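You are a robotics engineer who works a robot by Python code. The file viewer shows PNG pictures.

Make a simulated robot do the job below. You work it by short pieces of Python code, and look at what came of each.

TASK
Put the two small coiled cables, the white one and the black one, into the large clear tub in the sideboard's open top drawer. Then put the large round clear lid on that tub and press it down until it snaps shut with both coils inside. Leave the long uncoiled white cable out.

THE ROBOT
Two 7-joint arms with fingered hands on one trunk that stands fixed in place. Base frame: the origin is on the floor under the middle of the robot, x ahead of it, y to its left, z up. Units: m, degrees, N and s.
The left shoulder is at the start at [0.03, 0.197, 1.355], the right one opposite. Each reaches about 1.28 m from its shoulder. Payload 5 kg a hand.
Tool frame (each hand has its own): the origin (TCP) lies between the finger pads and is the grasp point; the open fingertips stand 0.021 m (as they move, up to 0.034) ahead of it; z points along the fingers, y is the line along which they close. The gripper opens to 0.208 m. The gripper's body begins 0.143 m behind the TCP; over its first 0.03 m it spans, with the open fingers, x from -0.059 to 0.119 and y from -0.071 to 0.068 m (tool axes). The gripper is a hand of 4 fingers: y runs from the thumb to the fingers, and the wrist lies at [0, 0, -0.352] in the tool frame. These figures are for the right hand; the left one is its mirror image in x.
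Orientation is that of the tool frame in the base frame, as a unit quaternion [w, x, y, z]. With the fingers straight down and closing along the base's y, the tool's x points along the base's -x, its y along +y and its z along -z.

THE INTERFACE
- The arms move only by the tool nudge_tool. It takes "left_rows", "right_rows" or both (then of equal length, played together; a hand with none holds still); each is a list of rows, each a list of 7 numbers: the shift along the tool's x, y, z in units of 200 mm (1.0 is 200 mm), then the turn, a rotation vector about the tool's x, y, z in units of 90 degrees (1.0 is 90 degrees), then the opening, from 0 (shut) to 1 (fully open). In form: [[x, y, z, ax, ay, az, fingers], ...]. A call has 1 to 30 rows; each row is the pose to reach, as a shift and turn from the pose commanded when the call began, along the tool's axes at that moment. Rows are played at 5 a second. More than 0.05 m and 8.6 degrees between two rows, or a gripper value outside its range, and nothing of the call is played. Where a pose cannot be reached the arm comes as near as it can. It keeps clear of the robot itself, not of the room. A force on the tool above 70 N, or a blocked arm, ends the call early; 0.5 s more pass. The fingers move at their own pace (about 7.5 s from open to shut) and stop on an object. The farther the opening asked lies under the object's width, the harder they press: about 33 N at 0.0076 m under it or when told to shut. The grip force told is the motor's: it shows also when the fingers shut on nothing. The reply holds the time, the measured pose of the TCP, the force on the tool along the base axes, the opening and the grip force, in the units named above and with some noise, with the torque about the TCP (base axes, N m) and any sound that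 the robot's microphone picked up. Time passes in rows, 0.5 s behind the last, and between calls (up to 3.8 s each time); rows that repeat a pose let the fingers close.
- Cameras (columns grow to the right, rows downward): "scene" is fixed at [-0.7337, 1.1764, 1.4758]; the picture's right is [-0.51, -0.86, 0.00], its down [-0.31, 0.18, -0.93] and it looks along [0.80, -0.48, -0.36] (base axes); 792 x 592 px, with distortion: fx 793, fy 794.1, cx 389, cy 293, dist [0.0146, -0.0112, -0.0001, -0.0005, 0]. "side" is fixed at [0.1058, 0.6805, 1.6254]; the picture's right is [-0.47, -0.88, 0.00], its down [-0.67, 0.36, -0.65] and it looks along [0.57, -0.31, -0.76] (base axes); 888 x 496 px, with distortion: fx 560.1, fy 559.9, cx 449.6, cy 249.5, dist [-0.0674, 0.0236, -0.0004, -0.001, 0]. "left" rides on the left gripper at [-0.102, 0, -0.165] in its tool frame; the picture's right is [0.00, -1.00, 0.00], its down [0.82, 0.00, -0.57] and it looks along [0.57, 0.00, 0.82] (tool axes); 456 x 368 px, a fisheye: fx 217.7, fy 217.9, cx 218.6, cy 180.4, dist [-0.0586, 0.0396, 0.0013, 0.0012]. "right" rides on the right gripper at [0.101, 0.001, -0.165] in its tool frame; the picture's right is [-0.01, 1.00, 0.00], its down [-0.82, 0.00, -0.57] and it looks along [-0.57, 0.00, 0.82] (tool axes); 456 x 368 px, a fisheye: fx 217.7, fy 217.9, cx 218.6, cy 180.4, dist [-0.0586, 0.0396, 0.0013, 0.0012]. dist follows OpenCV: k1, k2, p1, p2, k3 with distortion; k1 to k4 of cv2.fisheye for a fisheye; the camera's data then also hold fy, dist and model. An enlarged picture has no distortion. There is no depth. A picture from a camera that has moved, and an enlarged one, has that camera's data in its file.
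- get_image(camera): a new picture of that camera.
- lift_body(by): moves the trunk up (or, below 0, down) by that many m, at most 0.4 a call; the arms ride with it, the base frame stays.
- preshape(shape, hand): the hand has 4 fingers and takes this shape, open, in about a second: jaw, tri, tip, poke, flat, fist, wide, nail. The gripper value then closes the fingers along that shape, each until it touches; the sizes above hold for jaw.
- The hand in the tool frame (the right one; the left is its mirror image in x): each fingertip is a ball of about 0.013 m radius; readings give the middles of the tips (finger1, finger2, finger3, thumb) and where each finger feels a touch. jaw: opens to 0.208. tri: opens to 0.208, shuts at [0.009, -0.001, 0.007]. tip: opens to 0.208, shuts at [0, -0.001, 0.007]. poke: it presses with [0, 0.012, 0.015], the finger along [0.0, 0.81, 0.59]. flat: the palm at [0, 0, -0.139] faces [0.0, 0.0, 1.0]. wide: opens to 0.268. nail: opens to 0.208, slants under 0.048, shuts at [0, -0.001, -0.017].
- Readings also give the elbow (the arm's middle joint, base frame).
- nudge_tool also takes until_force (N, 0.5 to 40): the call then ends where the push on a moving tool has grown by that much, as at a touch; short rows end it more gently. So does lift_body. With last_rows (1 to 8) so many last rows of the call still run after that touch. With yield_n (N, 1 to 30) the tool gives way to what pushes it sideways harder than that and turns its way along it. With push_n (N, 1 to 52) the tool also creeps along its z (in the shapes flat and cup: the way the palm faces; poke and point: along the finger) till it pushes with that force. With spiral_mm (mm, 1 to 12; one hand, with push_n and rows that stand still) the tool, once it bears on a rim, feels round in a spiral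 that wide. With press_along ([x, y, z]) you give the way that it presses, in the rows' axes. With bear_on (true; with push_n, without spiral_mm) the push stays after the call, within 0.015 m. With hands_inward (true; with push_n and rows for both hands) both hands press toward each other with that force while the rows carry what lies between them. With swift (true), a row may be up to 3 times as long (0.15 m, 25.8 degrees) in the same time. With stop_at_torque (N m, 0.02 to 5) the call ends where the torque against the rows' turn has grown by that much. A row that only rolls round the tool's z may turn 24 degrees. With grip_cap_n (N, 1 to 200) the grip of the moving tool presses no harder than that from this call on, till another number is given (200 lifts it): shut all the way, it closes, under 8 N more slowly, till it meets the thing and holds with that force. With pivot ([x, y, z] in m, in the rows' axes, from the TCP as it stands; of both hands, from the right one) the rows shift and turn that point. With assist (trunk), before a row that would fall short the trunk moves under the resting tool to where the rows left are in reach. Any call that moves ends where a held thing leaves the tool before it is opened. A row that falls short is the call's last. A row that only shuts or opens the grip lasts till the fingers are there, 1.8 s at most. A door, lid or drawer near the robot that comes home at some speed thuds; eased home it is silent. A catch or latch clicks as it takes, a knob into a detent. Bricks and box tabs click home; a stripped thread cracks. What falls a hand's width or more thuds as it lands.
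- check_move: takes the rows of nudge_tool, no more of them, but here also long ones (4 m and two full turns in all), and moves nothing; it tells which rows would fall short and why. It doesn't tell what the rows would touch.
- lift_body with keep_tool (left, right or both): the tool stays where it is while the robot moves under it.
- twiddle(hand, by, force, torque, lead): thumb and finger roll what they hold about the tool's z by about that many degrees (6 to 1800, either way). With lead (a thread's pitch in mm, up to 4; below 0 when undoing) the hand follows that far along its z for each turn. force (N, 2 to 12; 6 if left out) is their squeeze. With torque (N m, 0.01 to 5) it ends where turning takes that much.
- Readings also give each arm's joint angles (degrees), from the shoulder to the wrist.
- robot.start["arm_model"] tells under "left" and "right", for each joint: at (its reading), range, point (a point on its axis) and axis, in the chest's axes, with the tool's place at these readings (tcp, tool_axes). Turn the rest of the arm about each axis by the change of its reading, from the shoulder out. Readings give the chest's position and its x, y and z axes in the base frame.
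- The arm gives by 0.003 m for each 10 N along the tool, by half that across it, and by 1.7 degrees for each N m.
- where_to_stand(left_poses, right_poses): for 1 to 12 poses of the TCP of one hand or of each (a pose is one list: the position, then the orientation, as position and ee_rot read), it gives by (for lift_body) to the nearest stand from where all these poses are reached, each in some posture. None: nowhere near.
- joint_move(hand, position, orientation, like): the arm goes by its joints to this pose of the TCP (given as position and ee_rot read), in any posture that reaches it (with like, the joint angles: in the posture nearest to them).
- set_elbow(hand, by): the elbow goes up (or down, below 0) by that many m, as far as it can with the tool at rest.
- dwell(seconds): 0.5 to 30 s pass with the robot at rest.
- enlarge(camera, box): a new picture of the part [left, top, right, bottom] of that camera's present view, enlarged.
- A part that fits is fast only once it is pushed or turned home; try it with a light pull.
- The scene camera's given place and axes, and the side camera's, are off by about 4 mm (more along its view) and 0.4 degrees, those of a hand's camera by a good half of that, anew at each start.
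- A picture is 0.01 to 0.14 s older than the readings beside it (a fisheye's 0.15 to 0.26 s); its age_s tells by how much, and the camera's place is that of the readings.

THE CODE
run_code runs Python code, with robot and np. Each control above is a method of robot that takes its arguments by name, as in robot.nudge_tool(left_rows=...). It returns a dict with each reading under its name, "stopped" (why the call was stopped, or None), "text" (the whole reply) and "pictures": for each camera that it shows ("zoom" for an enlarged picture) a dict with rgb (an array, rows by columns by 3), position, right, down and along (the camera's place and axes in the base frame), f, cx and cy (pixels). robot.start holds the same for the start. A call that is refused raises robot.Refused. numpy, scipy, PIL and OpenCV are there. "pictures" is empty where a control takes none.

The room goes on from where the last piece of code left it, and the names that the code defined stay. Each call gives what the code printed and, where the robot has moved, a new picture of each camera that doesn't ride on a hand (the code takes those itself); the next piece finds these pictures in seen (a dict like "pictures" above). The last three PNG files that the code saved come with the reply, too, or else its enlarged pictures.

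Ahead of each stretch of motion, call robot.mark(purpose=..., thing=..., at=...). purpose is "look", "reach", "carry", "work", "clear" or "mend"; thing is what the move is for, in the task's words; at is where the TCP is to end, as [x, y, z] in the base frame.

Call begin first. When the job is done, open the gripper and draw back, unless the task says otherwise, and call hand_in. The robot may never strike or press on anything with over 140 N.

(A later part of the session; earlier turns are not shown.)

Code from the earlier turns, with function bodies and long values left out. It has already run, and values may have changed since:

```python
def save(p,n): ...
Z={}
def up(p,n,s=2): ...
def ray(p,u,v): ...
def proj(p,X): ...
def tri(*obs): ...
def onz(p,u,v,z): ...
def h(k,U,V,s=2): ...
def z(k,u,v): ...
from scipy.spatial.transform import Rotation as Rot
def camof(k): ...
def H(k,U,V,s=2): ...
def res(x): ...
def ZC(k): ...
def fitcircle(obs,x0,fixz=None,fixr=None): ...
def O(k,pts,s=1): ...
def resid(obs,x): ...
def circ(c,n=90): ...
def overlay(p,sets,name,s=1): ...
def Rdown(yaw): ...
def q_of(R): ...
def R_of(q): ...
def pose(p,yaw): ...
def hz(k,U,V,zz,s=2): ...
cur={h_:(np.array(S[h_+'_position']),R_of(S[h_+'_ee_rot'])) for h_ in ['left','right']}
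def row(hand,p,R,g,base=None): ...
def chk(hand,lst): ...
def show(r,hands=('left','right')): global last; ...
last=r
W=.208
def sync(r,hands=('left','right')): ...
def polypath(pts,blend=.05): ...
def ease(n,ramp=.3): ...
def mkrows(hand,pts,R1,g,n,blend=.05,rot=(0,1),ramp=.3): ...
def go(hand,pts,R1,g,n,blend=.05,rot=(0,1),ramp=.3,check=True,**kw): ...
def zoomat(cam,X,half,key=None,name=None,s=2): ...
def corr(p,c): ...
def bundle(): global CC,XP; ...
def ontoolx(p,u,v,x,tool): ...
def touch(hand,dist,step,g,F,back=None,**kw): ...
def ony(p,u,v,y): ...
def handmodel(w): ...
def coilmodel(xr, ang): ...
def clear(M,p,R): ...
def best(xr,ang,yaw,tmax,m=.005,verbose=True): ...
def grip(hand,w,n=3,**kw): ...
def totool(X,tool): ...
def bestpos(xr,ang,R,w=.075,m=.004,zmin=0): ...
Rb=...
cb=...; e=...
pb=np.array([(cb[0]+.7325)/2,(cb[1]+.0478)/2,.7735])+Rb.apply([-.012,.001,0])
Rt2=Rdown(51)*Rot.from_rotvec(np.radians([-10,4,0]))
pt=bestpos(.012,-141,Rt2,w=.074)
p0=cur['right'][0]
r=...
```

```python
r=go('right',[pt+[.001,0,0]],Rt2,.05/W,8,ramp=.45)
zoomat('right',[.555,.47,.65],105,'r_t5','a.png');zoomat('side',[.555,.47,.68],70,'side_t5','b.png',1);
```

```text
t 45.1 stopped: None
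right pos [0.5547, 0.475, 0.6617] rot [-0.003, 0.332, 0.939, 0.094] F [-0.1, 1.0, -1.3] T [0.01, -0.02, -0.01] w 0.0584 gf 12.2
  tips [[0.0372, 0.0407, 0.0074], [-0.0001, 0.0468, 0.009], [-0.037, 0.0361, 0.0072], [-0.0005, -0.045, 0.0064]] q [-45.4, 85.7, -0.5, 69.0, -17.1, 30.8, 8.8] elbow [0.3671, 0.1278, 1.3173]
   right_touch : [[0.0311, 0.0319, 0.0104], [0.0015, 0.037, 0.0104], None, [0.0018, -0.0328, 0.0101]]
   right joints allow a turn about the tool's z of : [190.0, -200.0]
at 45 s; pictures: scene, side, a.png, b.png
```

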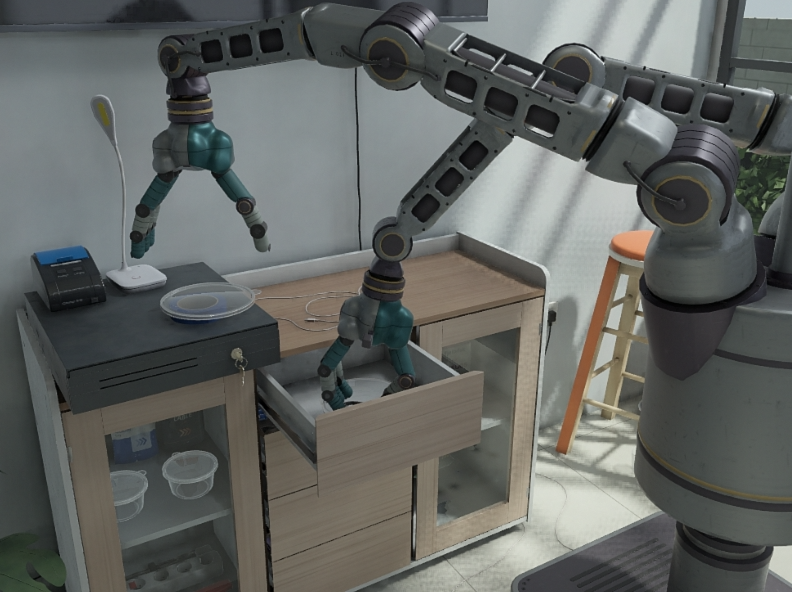

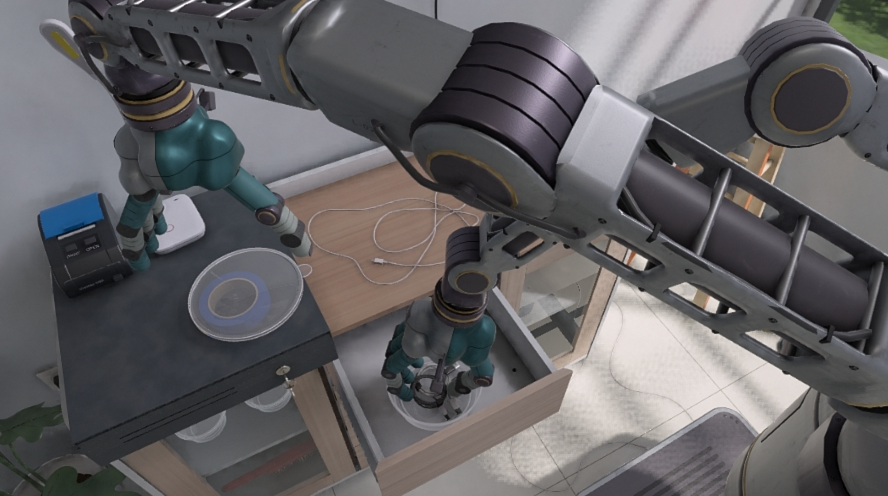

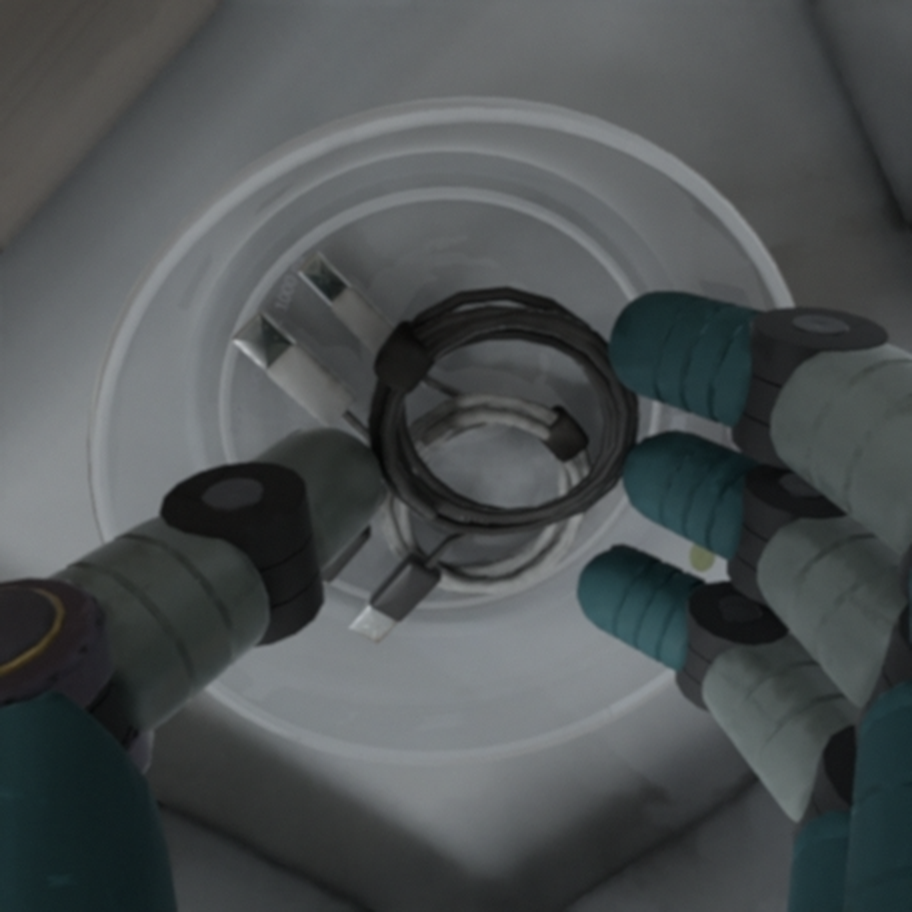

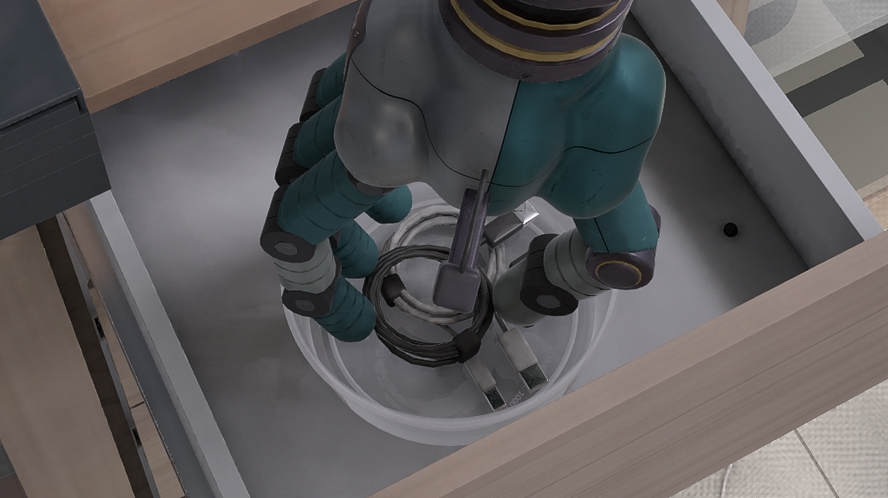

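```python
robot.mark(purpose='clear',thing='the small coiled black cable',at=[.60,.10,.90])
r=grip('right',.073,1)
zoomat('right',[.555,.47,.65],105,'r_t6','a.png')
if r.get('right_touch') is None or not any(r['right_touch']):
    p0=cur['right'][0]
    r=go('right',[[p0[0],p0[1],.85],[.60,.10,.90]],Rdown(90),[.073/W]*5+[1]*17,22,blend=.08,rot=(.2,1),ramp=.28)
    zoomat('side',[.555,.47,.65],55,'side_t6','b.png',2);zoomat('scene',[.555,.47,.66],55,'sc_t6','c.png',1);
```

```text
t 46.3 stopped: None
right pos [0.5543, 0.4755, 0.6618] rot [-0.003, 0.332, 0.939, 0.094] F [0.0, 0.4, -0.3] T [-0.01, -0.01, -0.03] w 0.0724 gf 0.1
  tips [[0.0368, 0.0482, 0.0077], [-0.0001, 0.0503, 0.0094], [-0.0372, 0.0481, 0.0081], [-0.0005, -0.0522, 0.0067]] q [-45.5, 85.7, -0.6, 69.0, -17.1, 30.8, 8.9] elbow [0.3667, 0.1272, 1.3167]
   left_mean force : [0.05, 0.02, -0.14]
   right_mean force : [-0.04, -0.2, 0.14]
   right joints allow a turn about the tool's z of : [190.0, -200.0]
t 51.0 stopped: None
right pos [0.6012, 0.099, 0.9021] rot [-0.003, 0.0, 1.0, 0.001] F [0.4, -1.7, 0.5] T [0.06, 0.04, 0.01] w 0.2077 gf 0.0
  tips [[0.0372, 0.1163, 0.0089], [0.0001, 0.1173, 0.0094], [-0.0376, 0.1174, 0.0087], [-0.0001, -0.1187, 0.0067]] q [-23.3, 45.6, 5.3, 103.2, -30.9, 45.1, -38.0] elbow [0.3687, -0.1556, 1.5415]
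   right joints allow a turn about the tool's z of : [280.0, -160.0]
at 51 s; pictures: scene, side, a.png, b.png, c.png
```

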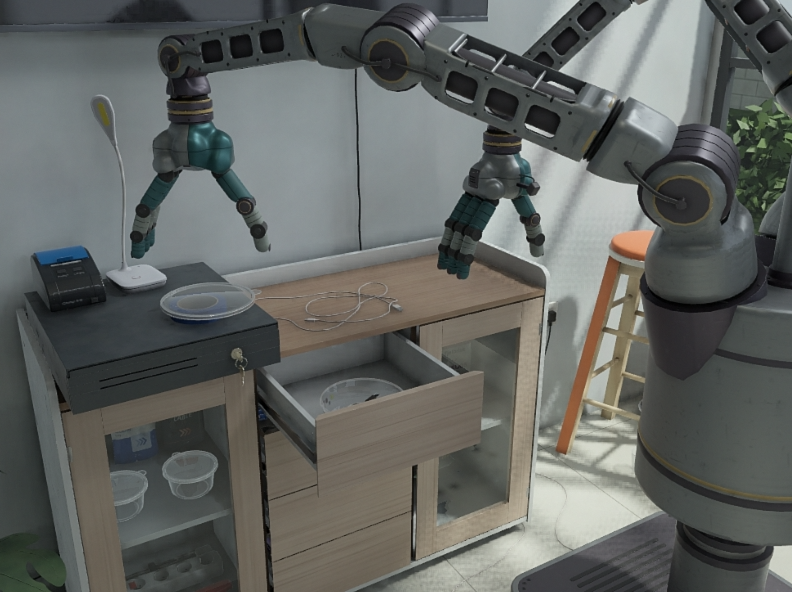

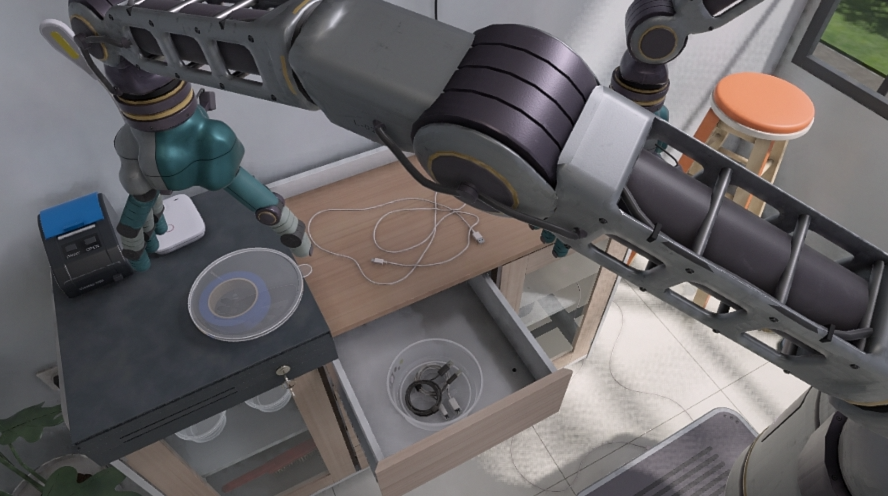

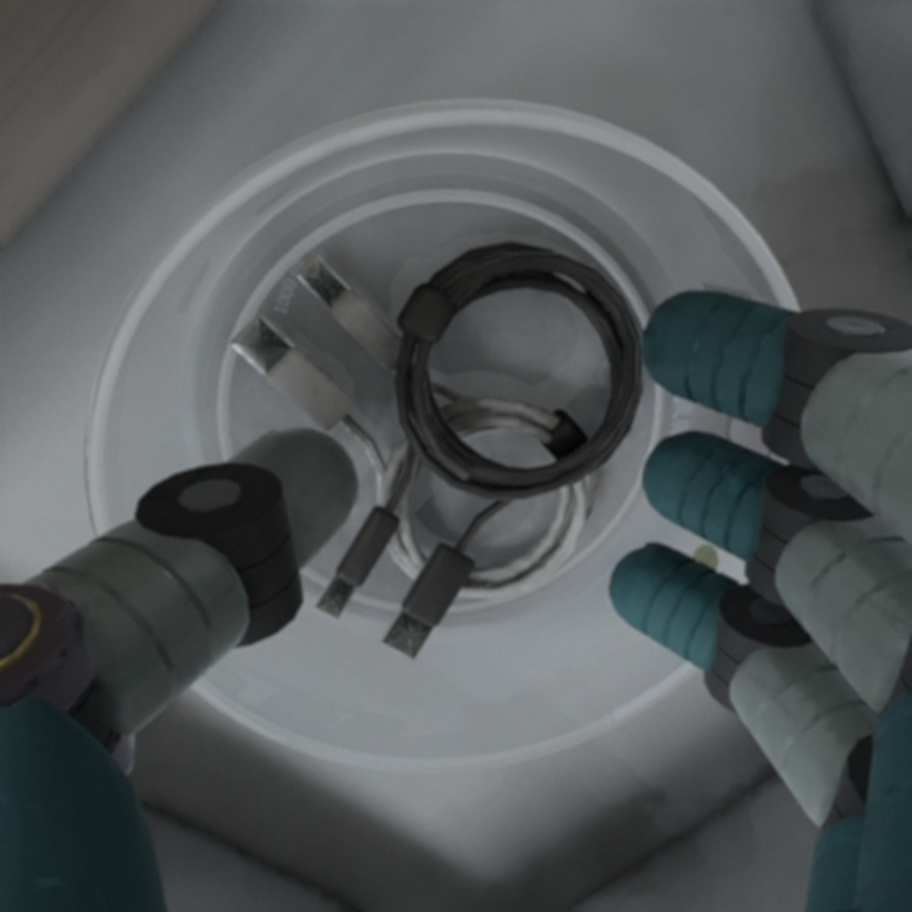

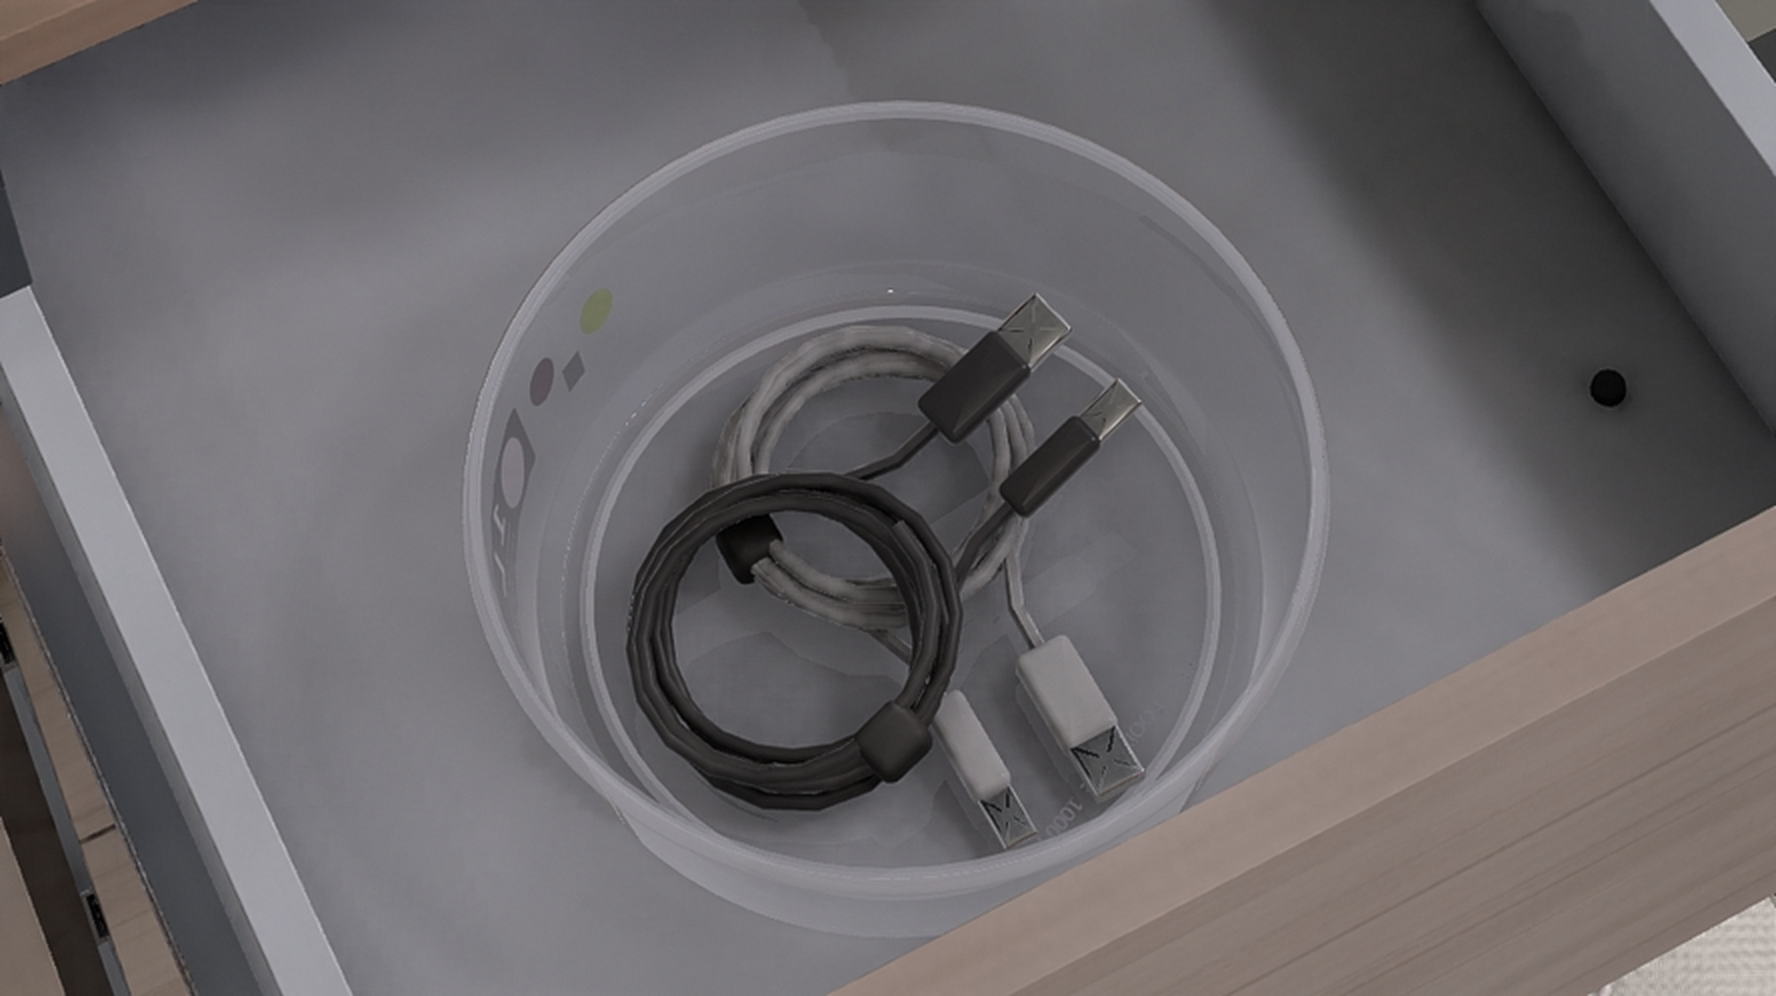

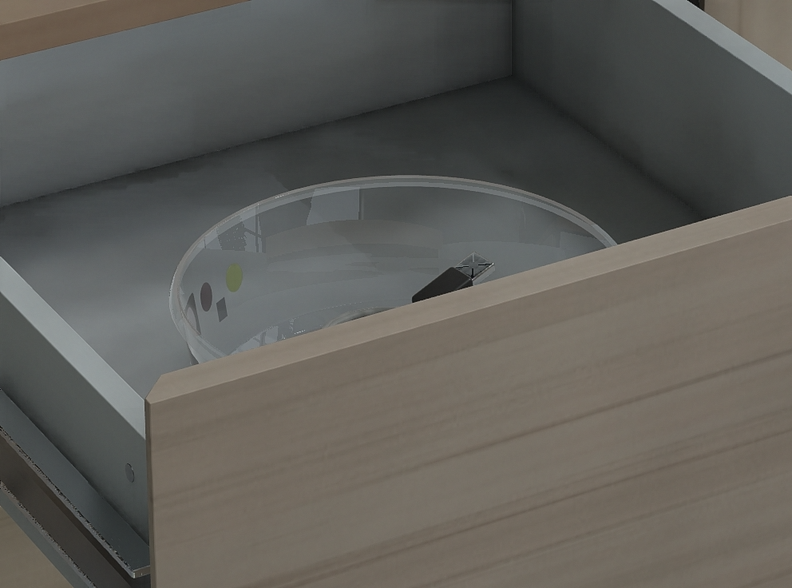

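```python
def T(*o): return tri(*[(ZC(k),u,v) for k,u,v in o])
print('A c1',T(H('side_t6',1036,293),('sc_t6',474,252),H('r_t6',414,658)))
print('A c2',T(H('side_t6',1071,326),('sc_t6',494,262),H('r_t6',383,643)))
print('C',T(H('side_t6',1141,400),H('r_t6',317,607)))
zoomat('left',[.751,.722,.87],78,'l_lid2');zoomat('scene',[.751,.722,.868],50,'sc_lid2');zoomat('side',[.751,.722,.868],52,'side_lid2')
up(Z['l_lid2'],'a.png',3);up(Z['sc_lid2'],'b.png',2);up(Z['side_lid2'],'c.png',2)
```

```text
A c1 (array([0.5849, 0.4199, 0.652 ]), [0.001, 0.0007, 0.0016])
A c2 (array([0.5746, 0.4168, 0.6512]), [0.001, 0.0009, 0.0017])
C (array([0.5572, 0.4084, 0.6396]), [0.001, 0.001])
at 51 s; pictures: a.png, b.png, c.png
```

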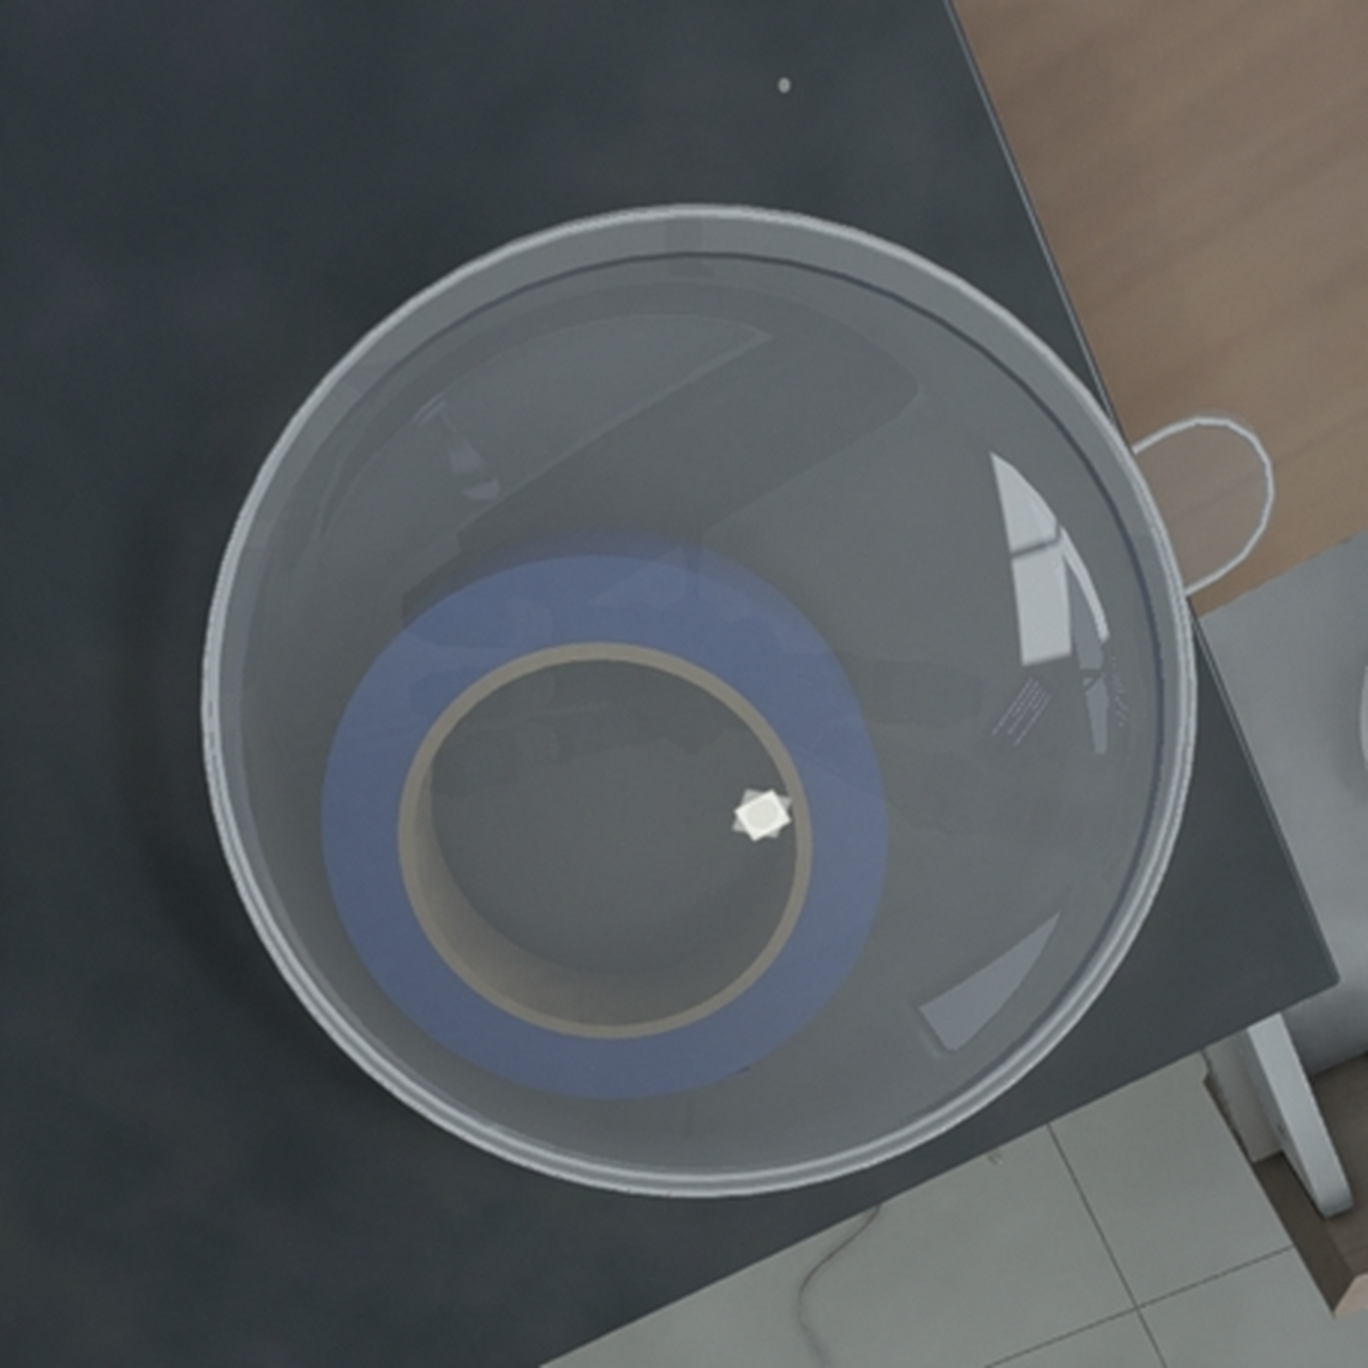

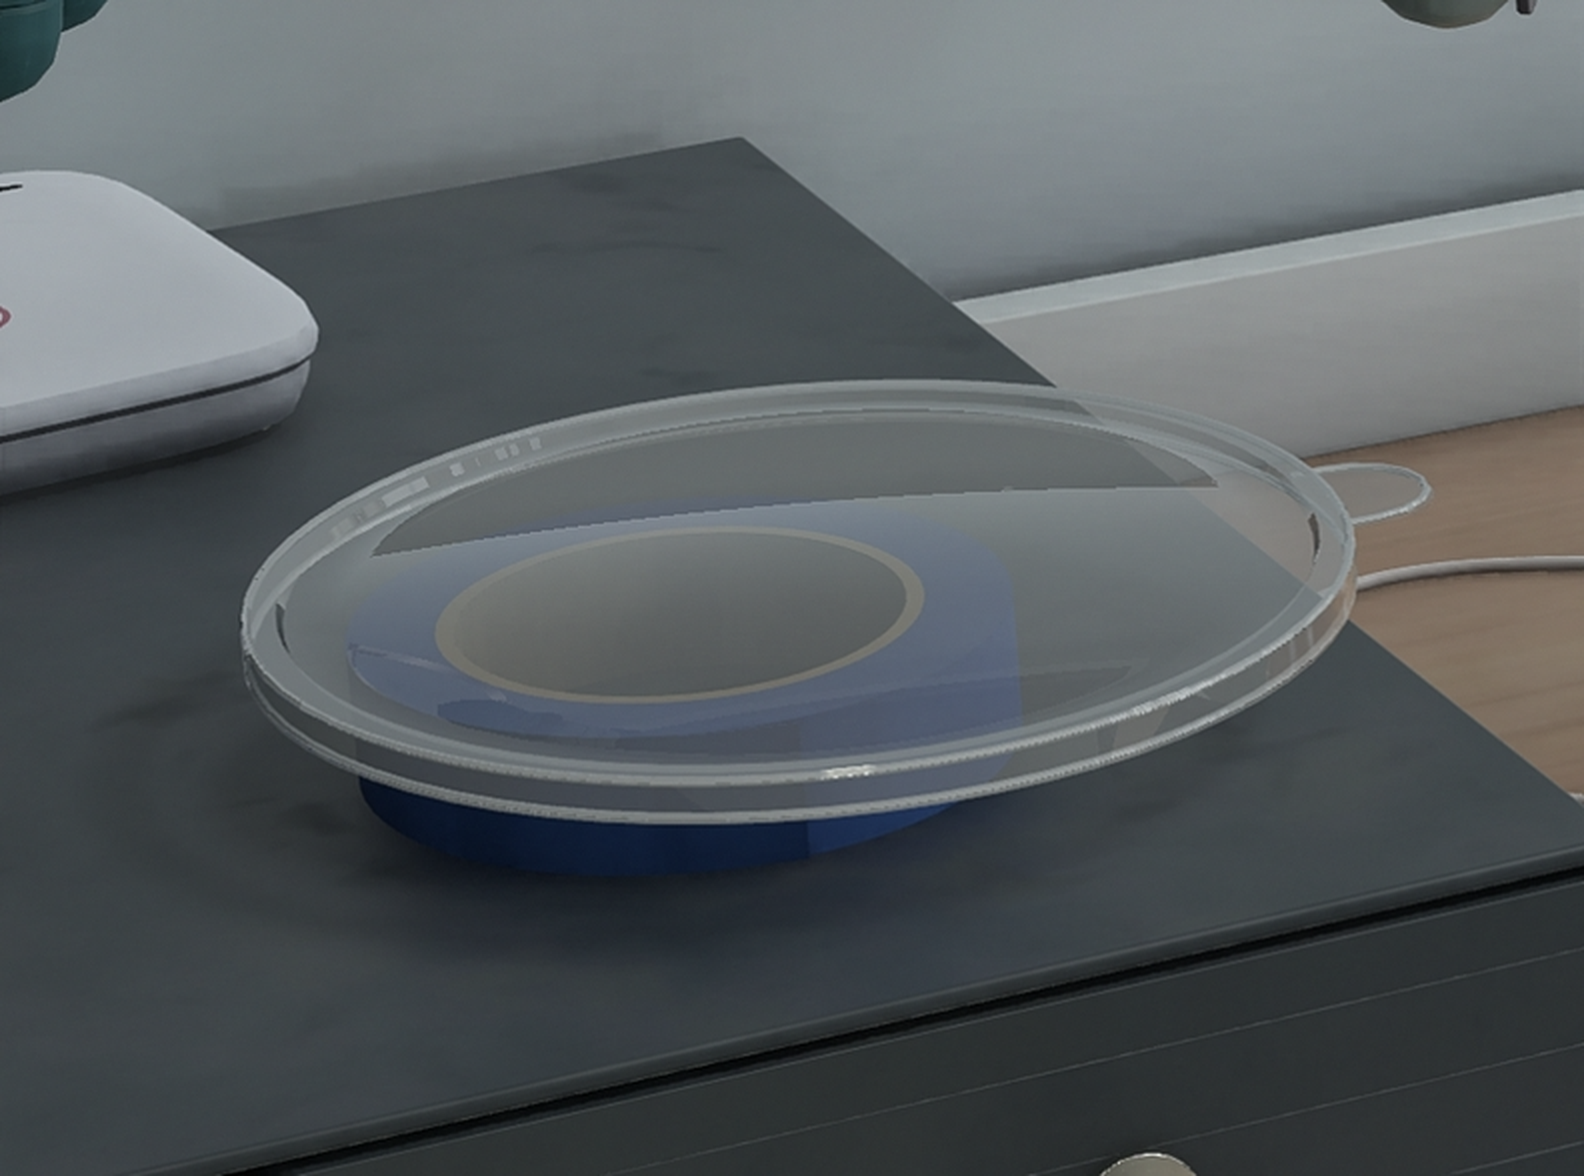

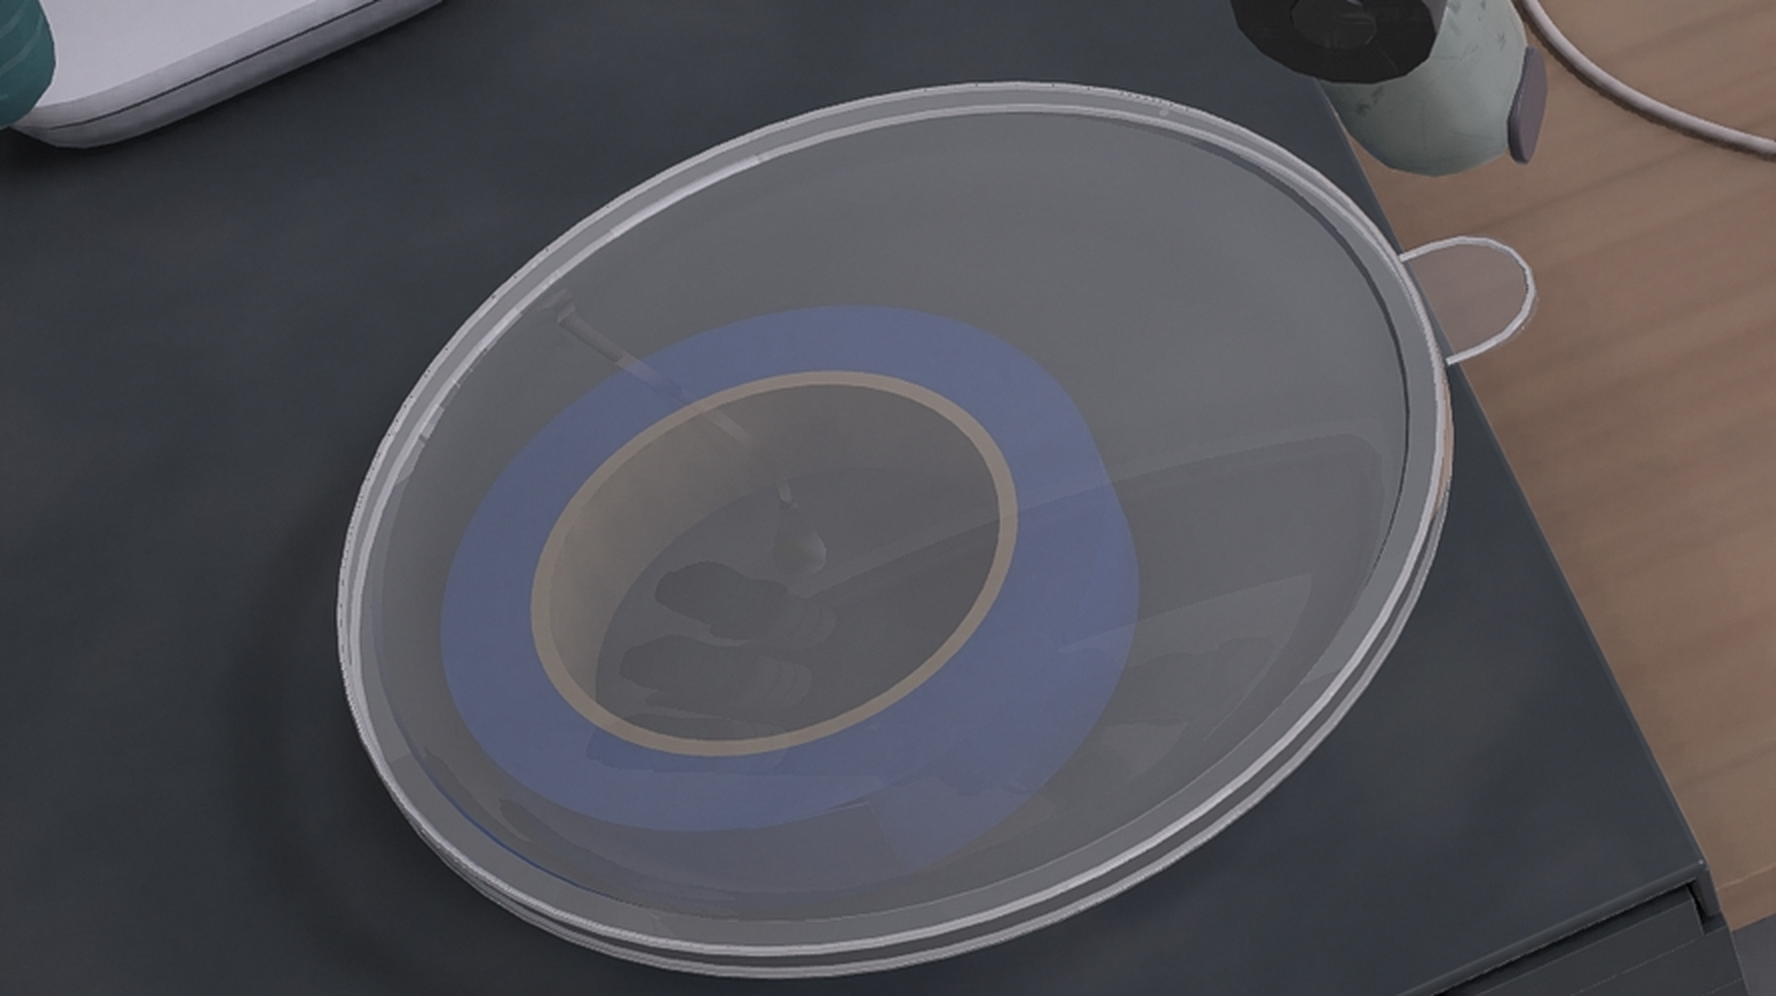

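```python
top=O('l_lid2',[(700,203),(201,700),(1197,690),(372,328),(1050,345)],3)+O('sc_lid2',[(900,378),(240,635),(1355,540),(600,407),(1200,413),(400,474),(700,786),(1100,731),(450,765)],2)+O('side_lid2',[(1020,81),(336,620),(700,149),(1300,158),(495,293),(780,957),(1200,811)],2)
x,e=fitcircle(top,[.75,.72,.874,.094]);print('top',x,e,np.array(resid(top,x)));LT=x
bot=O('sc_lid2',[(680,825),(243,680),(1357,590),(1100,769),(450,803)],2)+O('side_lid2',[(790,979),(1200,837),(1454,430),(1020,102),(700,174)],2)
x,e=fitcircle(bot,[.75,.72,.866,.094]);print('bot',x,e,np.array(resid(bot,x)));LB=x
core=O('l_lid2',[(598,642),(398,832),(812,850),(612,1039)],3)+O('sc_lid2',[(730,526),(435,635),(924,595),(640,703)],2)+O('side_lid2',[(830,371),(530,608),(1018,515),(715,756)],2)
print('core',fitcircle(core,[.75,.74,.87,.041]))
print('left only',fitcircle(O('l_lid2',[(700,203),(201,700),(1197,690),(372,328),(1050,345),(705,1196)],3),[.75,.72,.874,.094],fixz=LT[2]))
print(last['left_position'],last['left_ee_rot'],last['left_fingertips'])
tips=cur['left'][1].apply(np.array(last['left_fingertips']))+cur['left'][0]
zoomat('scene',[.751,.722,.95],85,'sc_lid3')
def ballpts(p,X,r):
    d=X-p['position'];d/=np.linalg.norm(d);a=np.cross(d,[0.1,0.2,1]);a/=np.linalg.norm(a);b=np.cross(d,a)
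    return np.array([X+r*(a*np.cos(t)+b*np.sin(t)) for t in np.linspace(0,2*np.pi,24)]+[X])
overlay(ZC('sc_lid3'),[circ(LT),circ(LB),np.vstack([ballpts(ZC('sc_lid3'),t,r_) for t,r_ in zip(tips,[.013]*3+[.0155])])],'a.png',2)
```

```text
top [0.7497 0.7207 0.8726 0.095 ] 0.00077 [ 0.  -1.2 -0.1 -0.6  0.2  0.7  0.1 -0.8  1.8  0.5 -1.   0.5  1.   0.9
 -0.2 -0.3  0.8 -0.5 -0.4 -0.3 -1.4]
bot [0.7517 0.7209 0.8647 0.0951] 0.00043 [-0.2 -0.3 -0.1  0.4  0.   0.7 -0.7  0.3 -0.4  0.6]
core (array([0.7471, 0.7436, 0.8704, 0.0411]), 0.00033)
left only (array([0.7498, 0.72  , 0.874 , 0.0944]), 0.00013)
[0.751, 0.7232, 0.9939] [-0.001, 0.258, 0.966, -0.002] [[-0.036, 0.1164, 0.0084], [-0.0004, 0.1172, 0.0082], [0.037, 0.1174, 0.0076], [0.0004, -0.1199, 0.0055]]
at 51 s; pictures: a.png
```

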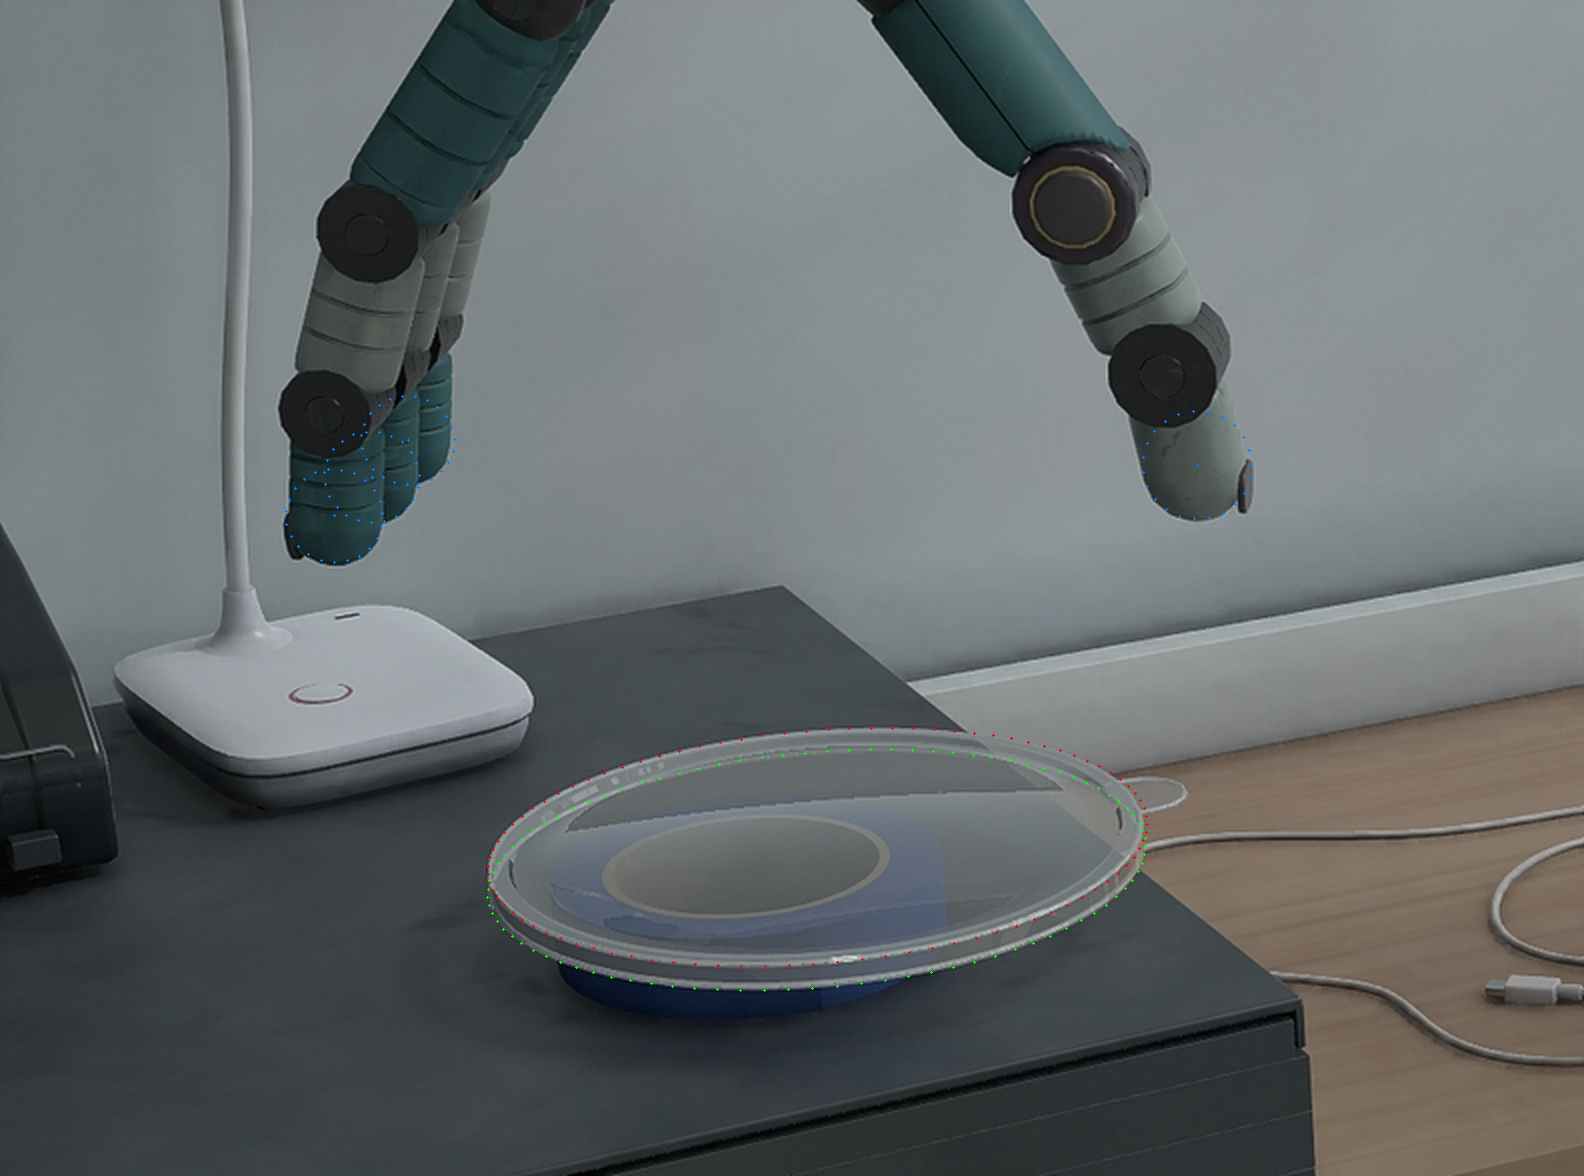

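```python
Rl=Rdown(60)
pl=np.array([.7500,.7203,.8755])
robot.mark(purpose='reach',thing='the large round clear lid',at=[float(a) for a in pl])
r=go('left',[pl],Rl,1,9,ramp=.5)
zoomat('left',[.75,.72,.87],125,'l_lid4','a.png',2);zoomat('scene',[.75,.72,.88],68,'sc_lid4','b.png',2);
```

```text
t 53.3 stopped: None
left pos [0.7498, 0.7201, 0.8737] rot [-0.002, 0.257, 0.966, -0.001] F [-0.3, -0.3, 0.4] T [-0.04, 0.0, -0.03] w 0.2076 gf 0.1
  tips [[-0.036, 0.1164, 0.0084], [-0.0004, 0.1172, 0.0082], [0.037, 0.1174, 0.0076], [0.0004, -0.1199, 0.0055]] q [33.8, 55.4, 0.1, 44.2, -17.9, 69.7, 31.1] elbow [0.3791, 0.4967, 1.3485]
   left joints allow a turn about the tool's z of : [210.0, -150.0]
at 53 s; pictures: scene, side, a.png, b.png
```

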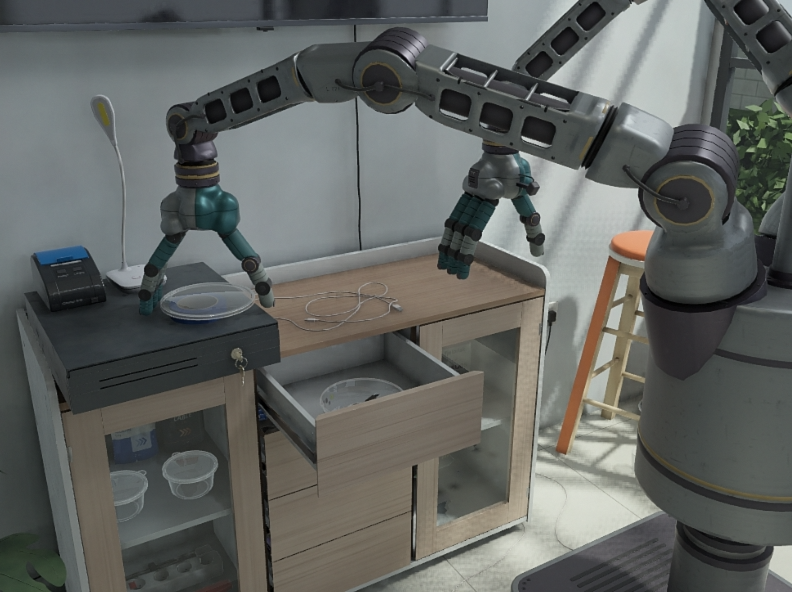

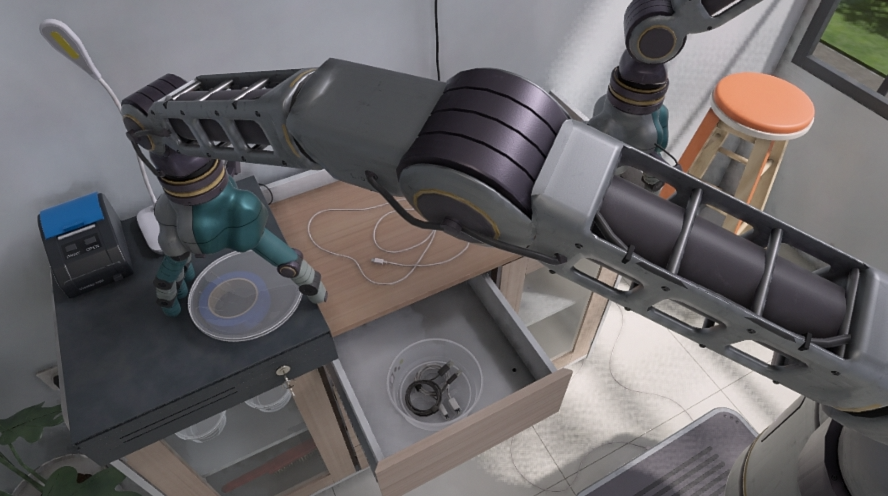

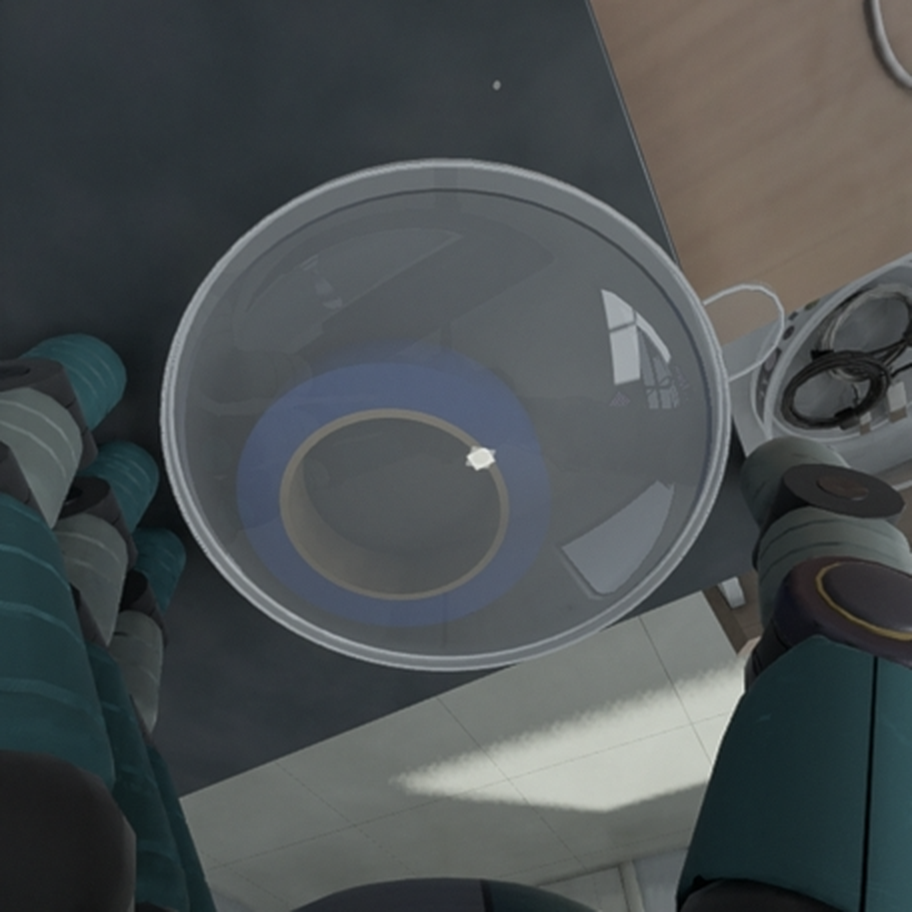

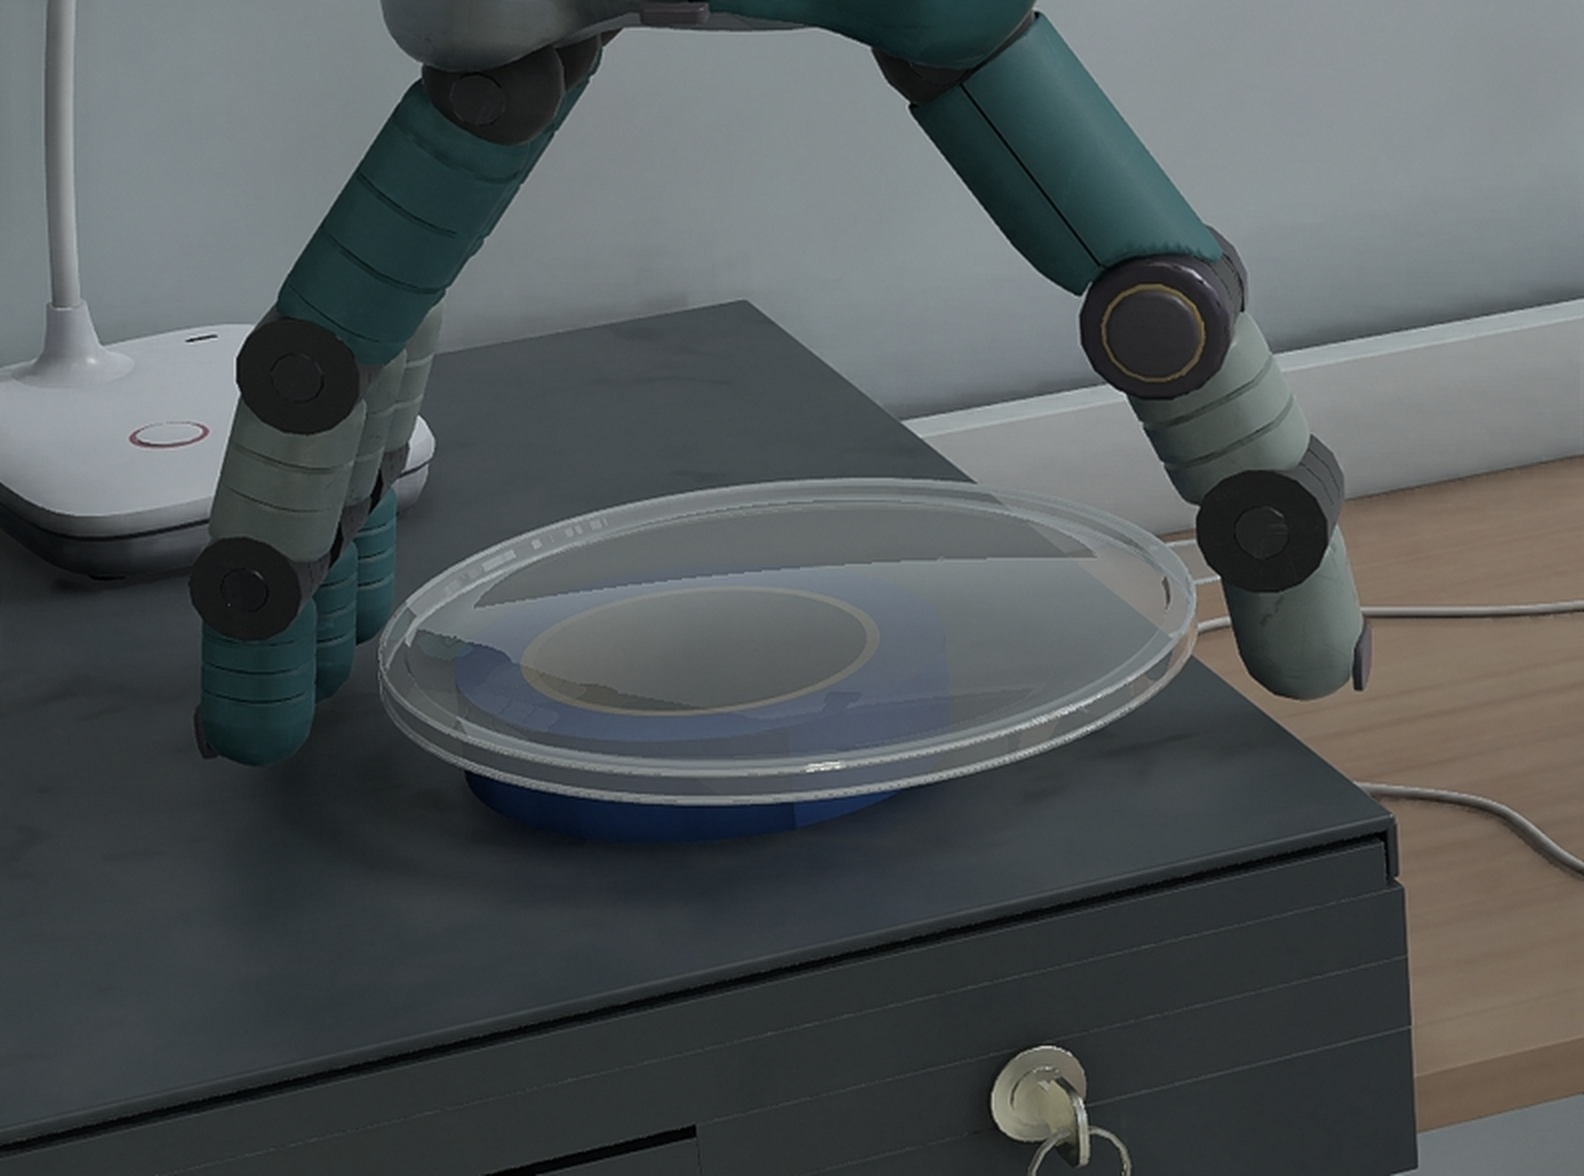

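```python
GL=.162/W
r=robot.nudge_tool(left_rows=[[0,0,-.001/.2,0,0,0,.203/W],[0,0,-.001/.2,0,0,0,GL]],grip_cap_n=14);sync(r);show(r,['left'])
zoomat('left',[.75,.72,.87],125,'l_lid5','a.png',3);zoomat('scene',[.75,.72,.88],68,'sc_lid5','b.png',2);
```

```text
t 55.0 stopped: None
left pos [0.75, 0.7202, 0.8737] rot [-0.002, 0.258, 0.966, -0.001] F [-0.5, 0.7, -0.5] T [0.03, 0.01, -0.02] w 0.1792 gf 13.5
  tips [[-0.0369, 0.0992, 0.0093], [0.0, 0.1036, 0.0082], [0.0366, 0.0976, 0.0086], [0.0, -0.1077, 0.0059]] q [33.8, 55.5, 0.1, 44.1, -17.9, 69.8, 31.0] elbow [0.3791, 0.4967, 1.3485]
   left_touch : [[-0.0339, 0.0882, 0.0066], [0.0001, 0.0936, 0.006], [0.0331, 0.0878, 0.0072], [0.0003, -0.0956, 0.003]]
   left joints allow a turn about the tool's z of : [210.0, -150.0]
at 55 s; pictures: scene, side, a.png, b.png
```

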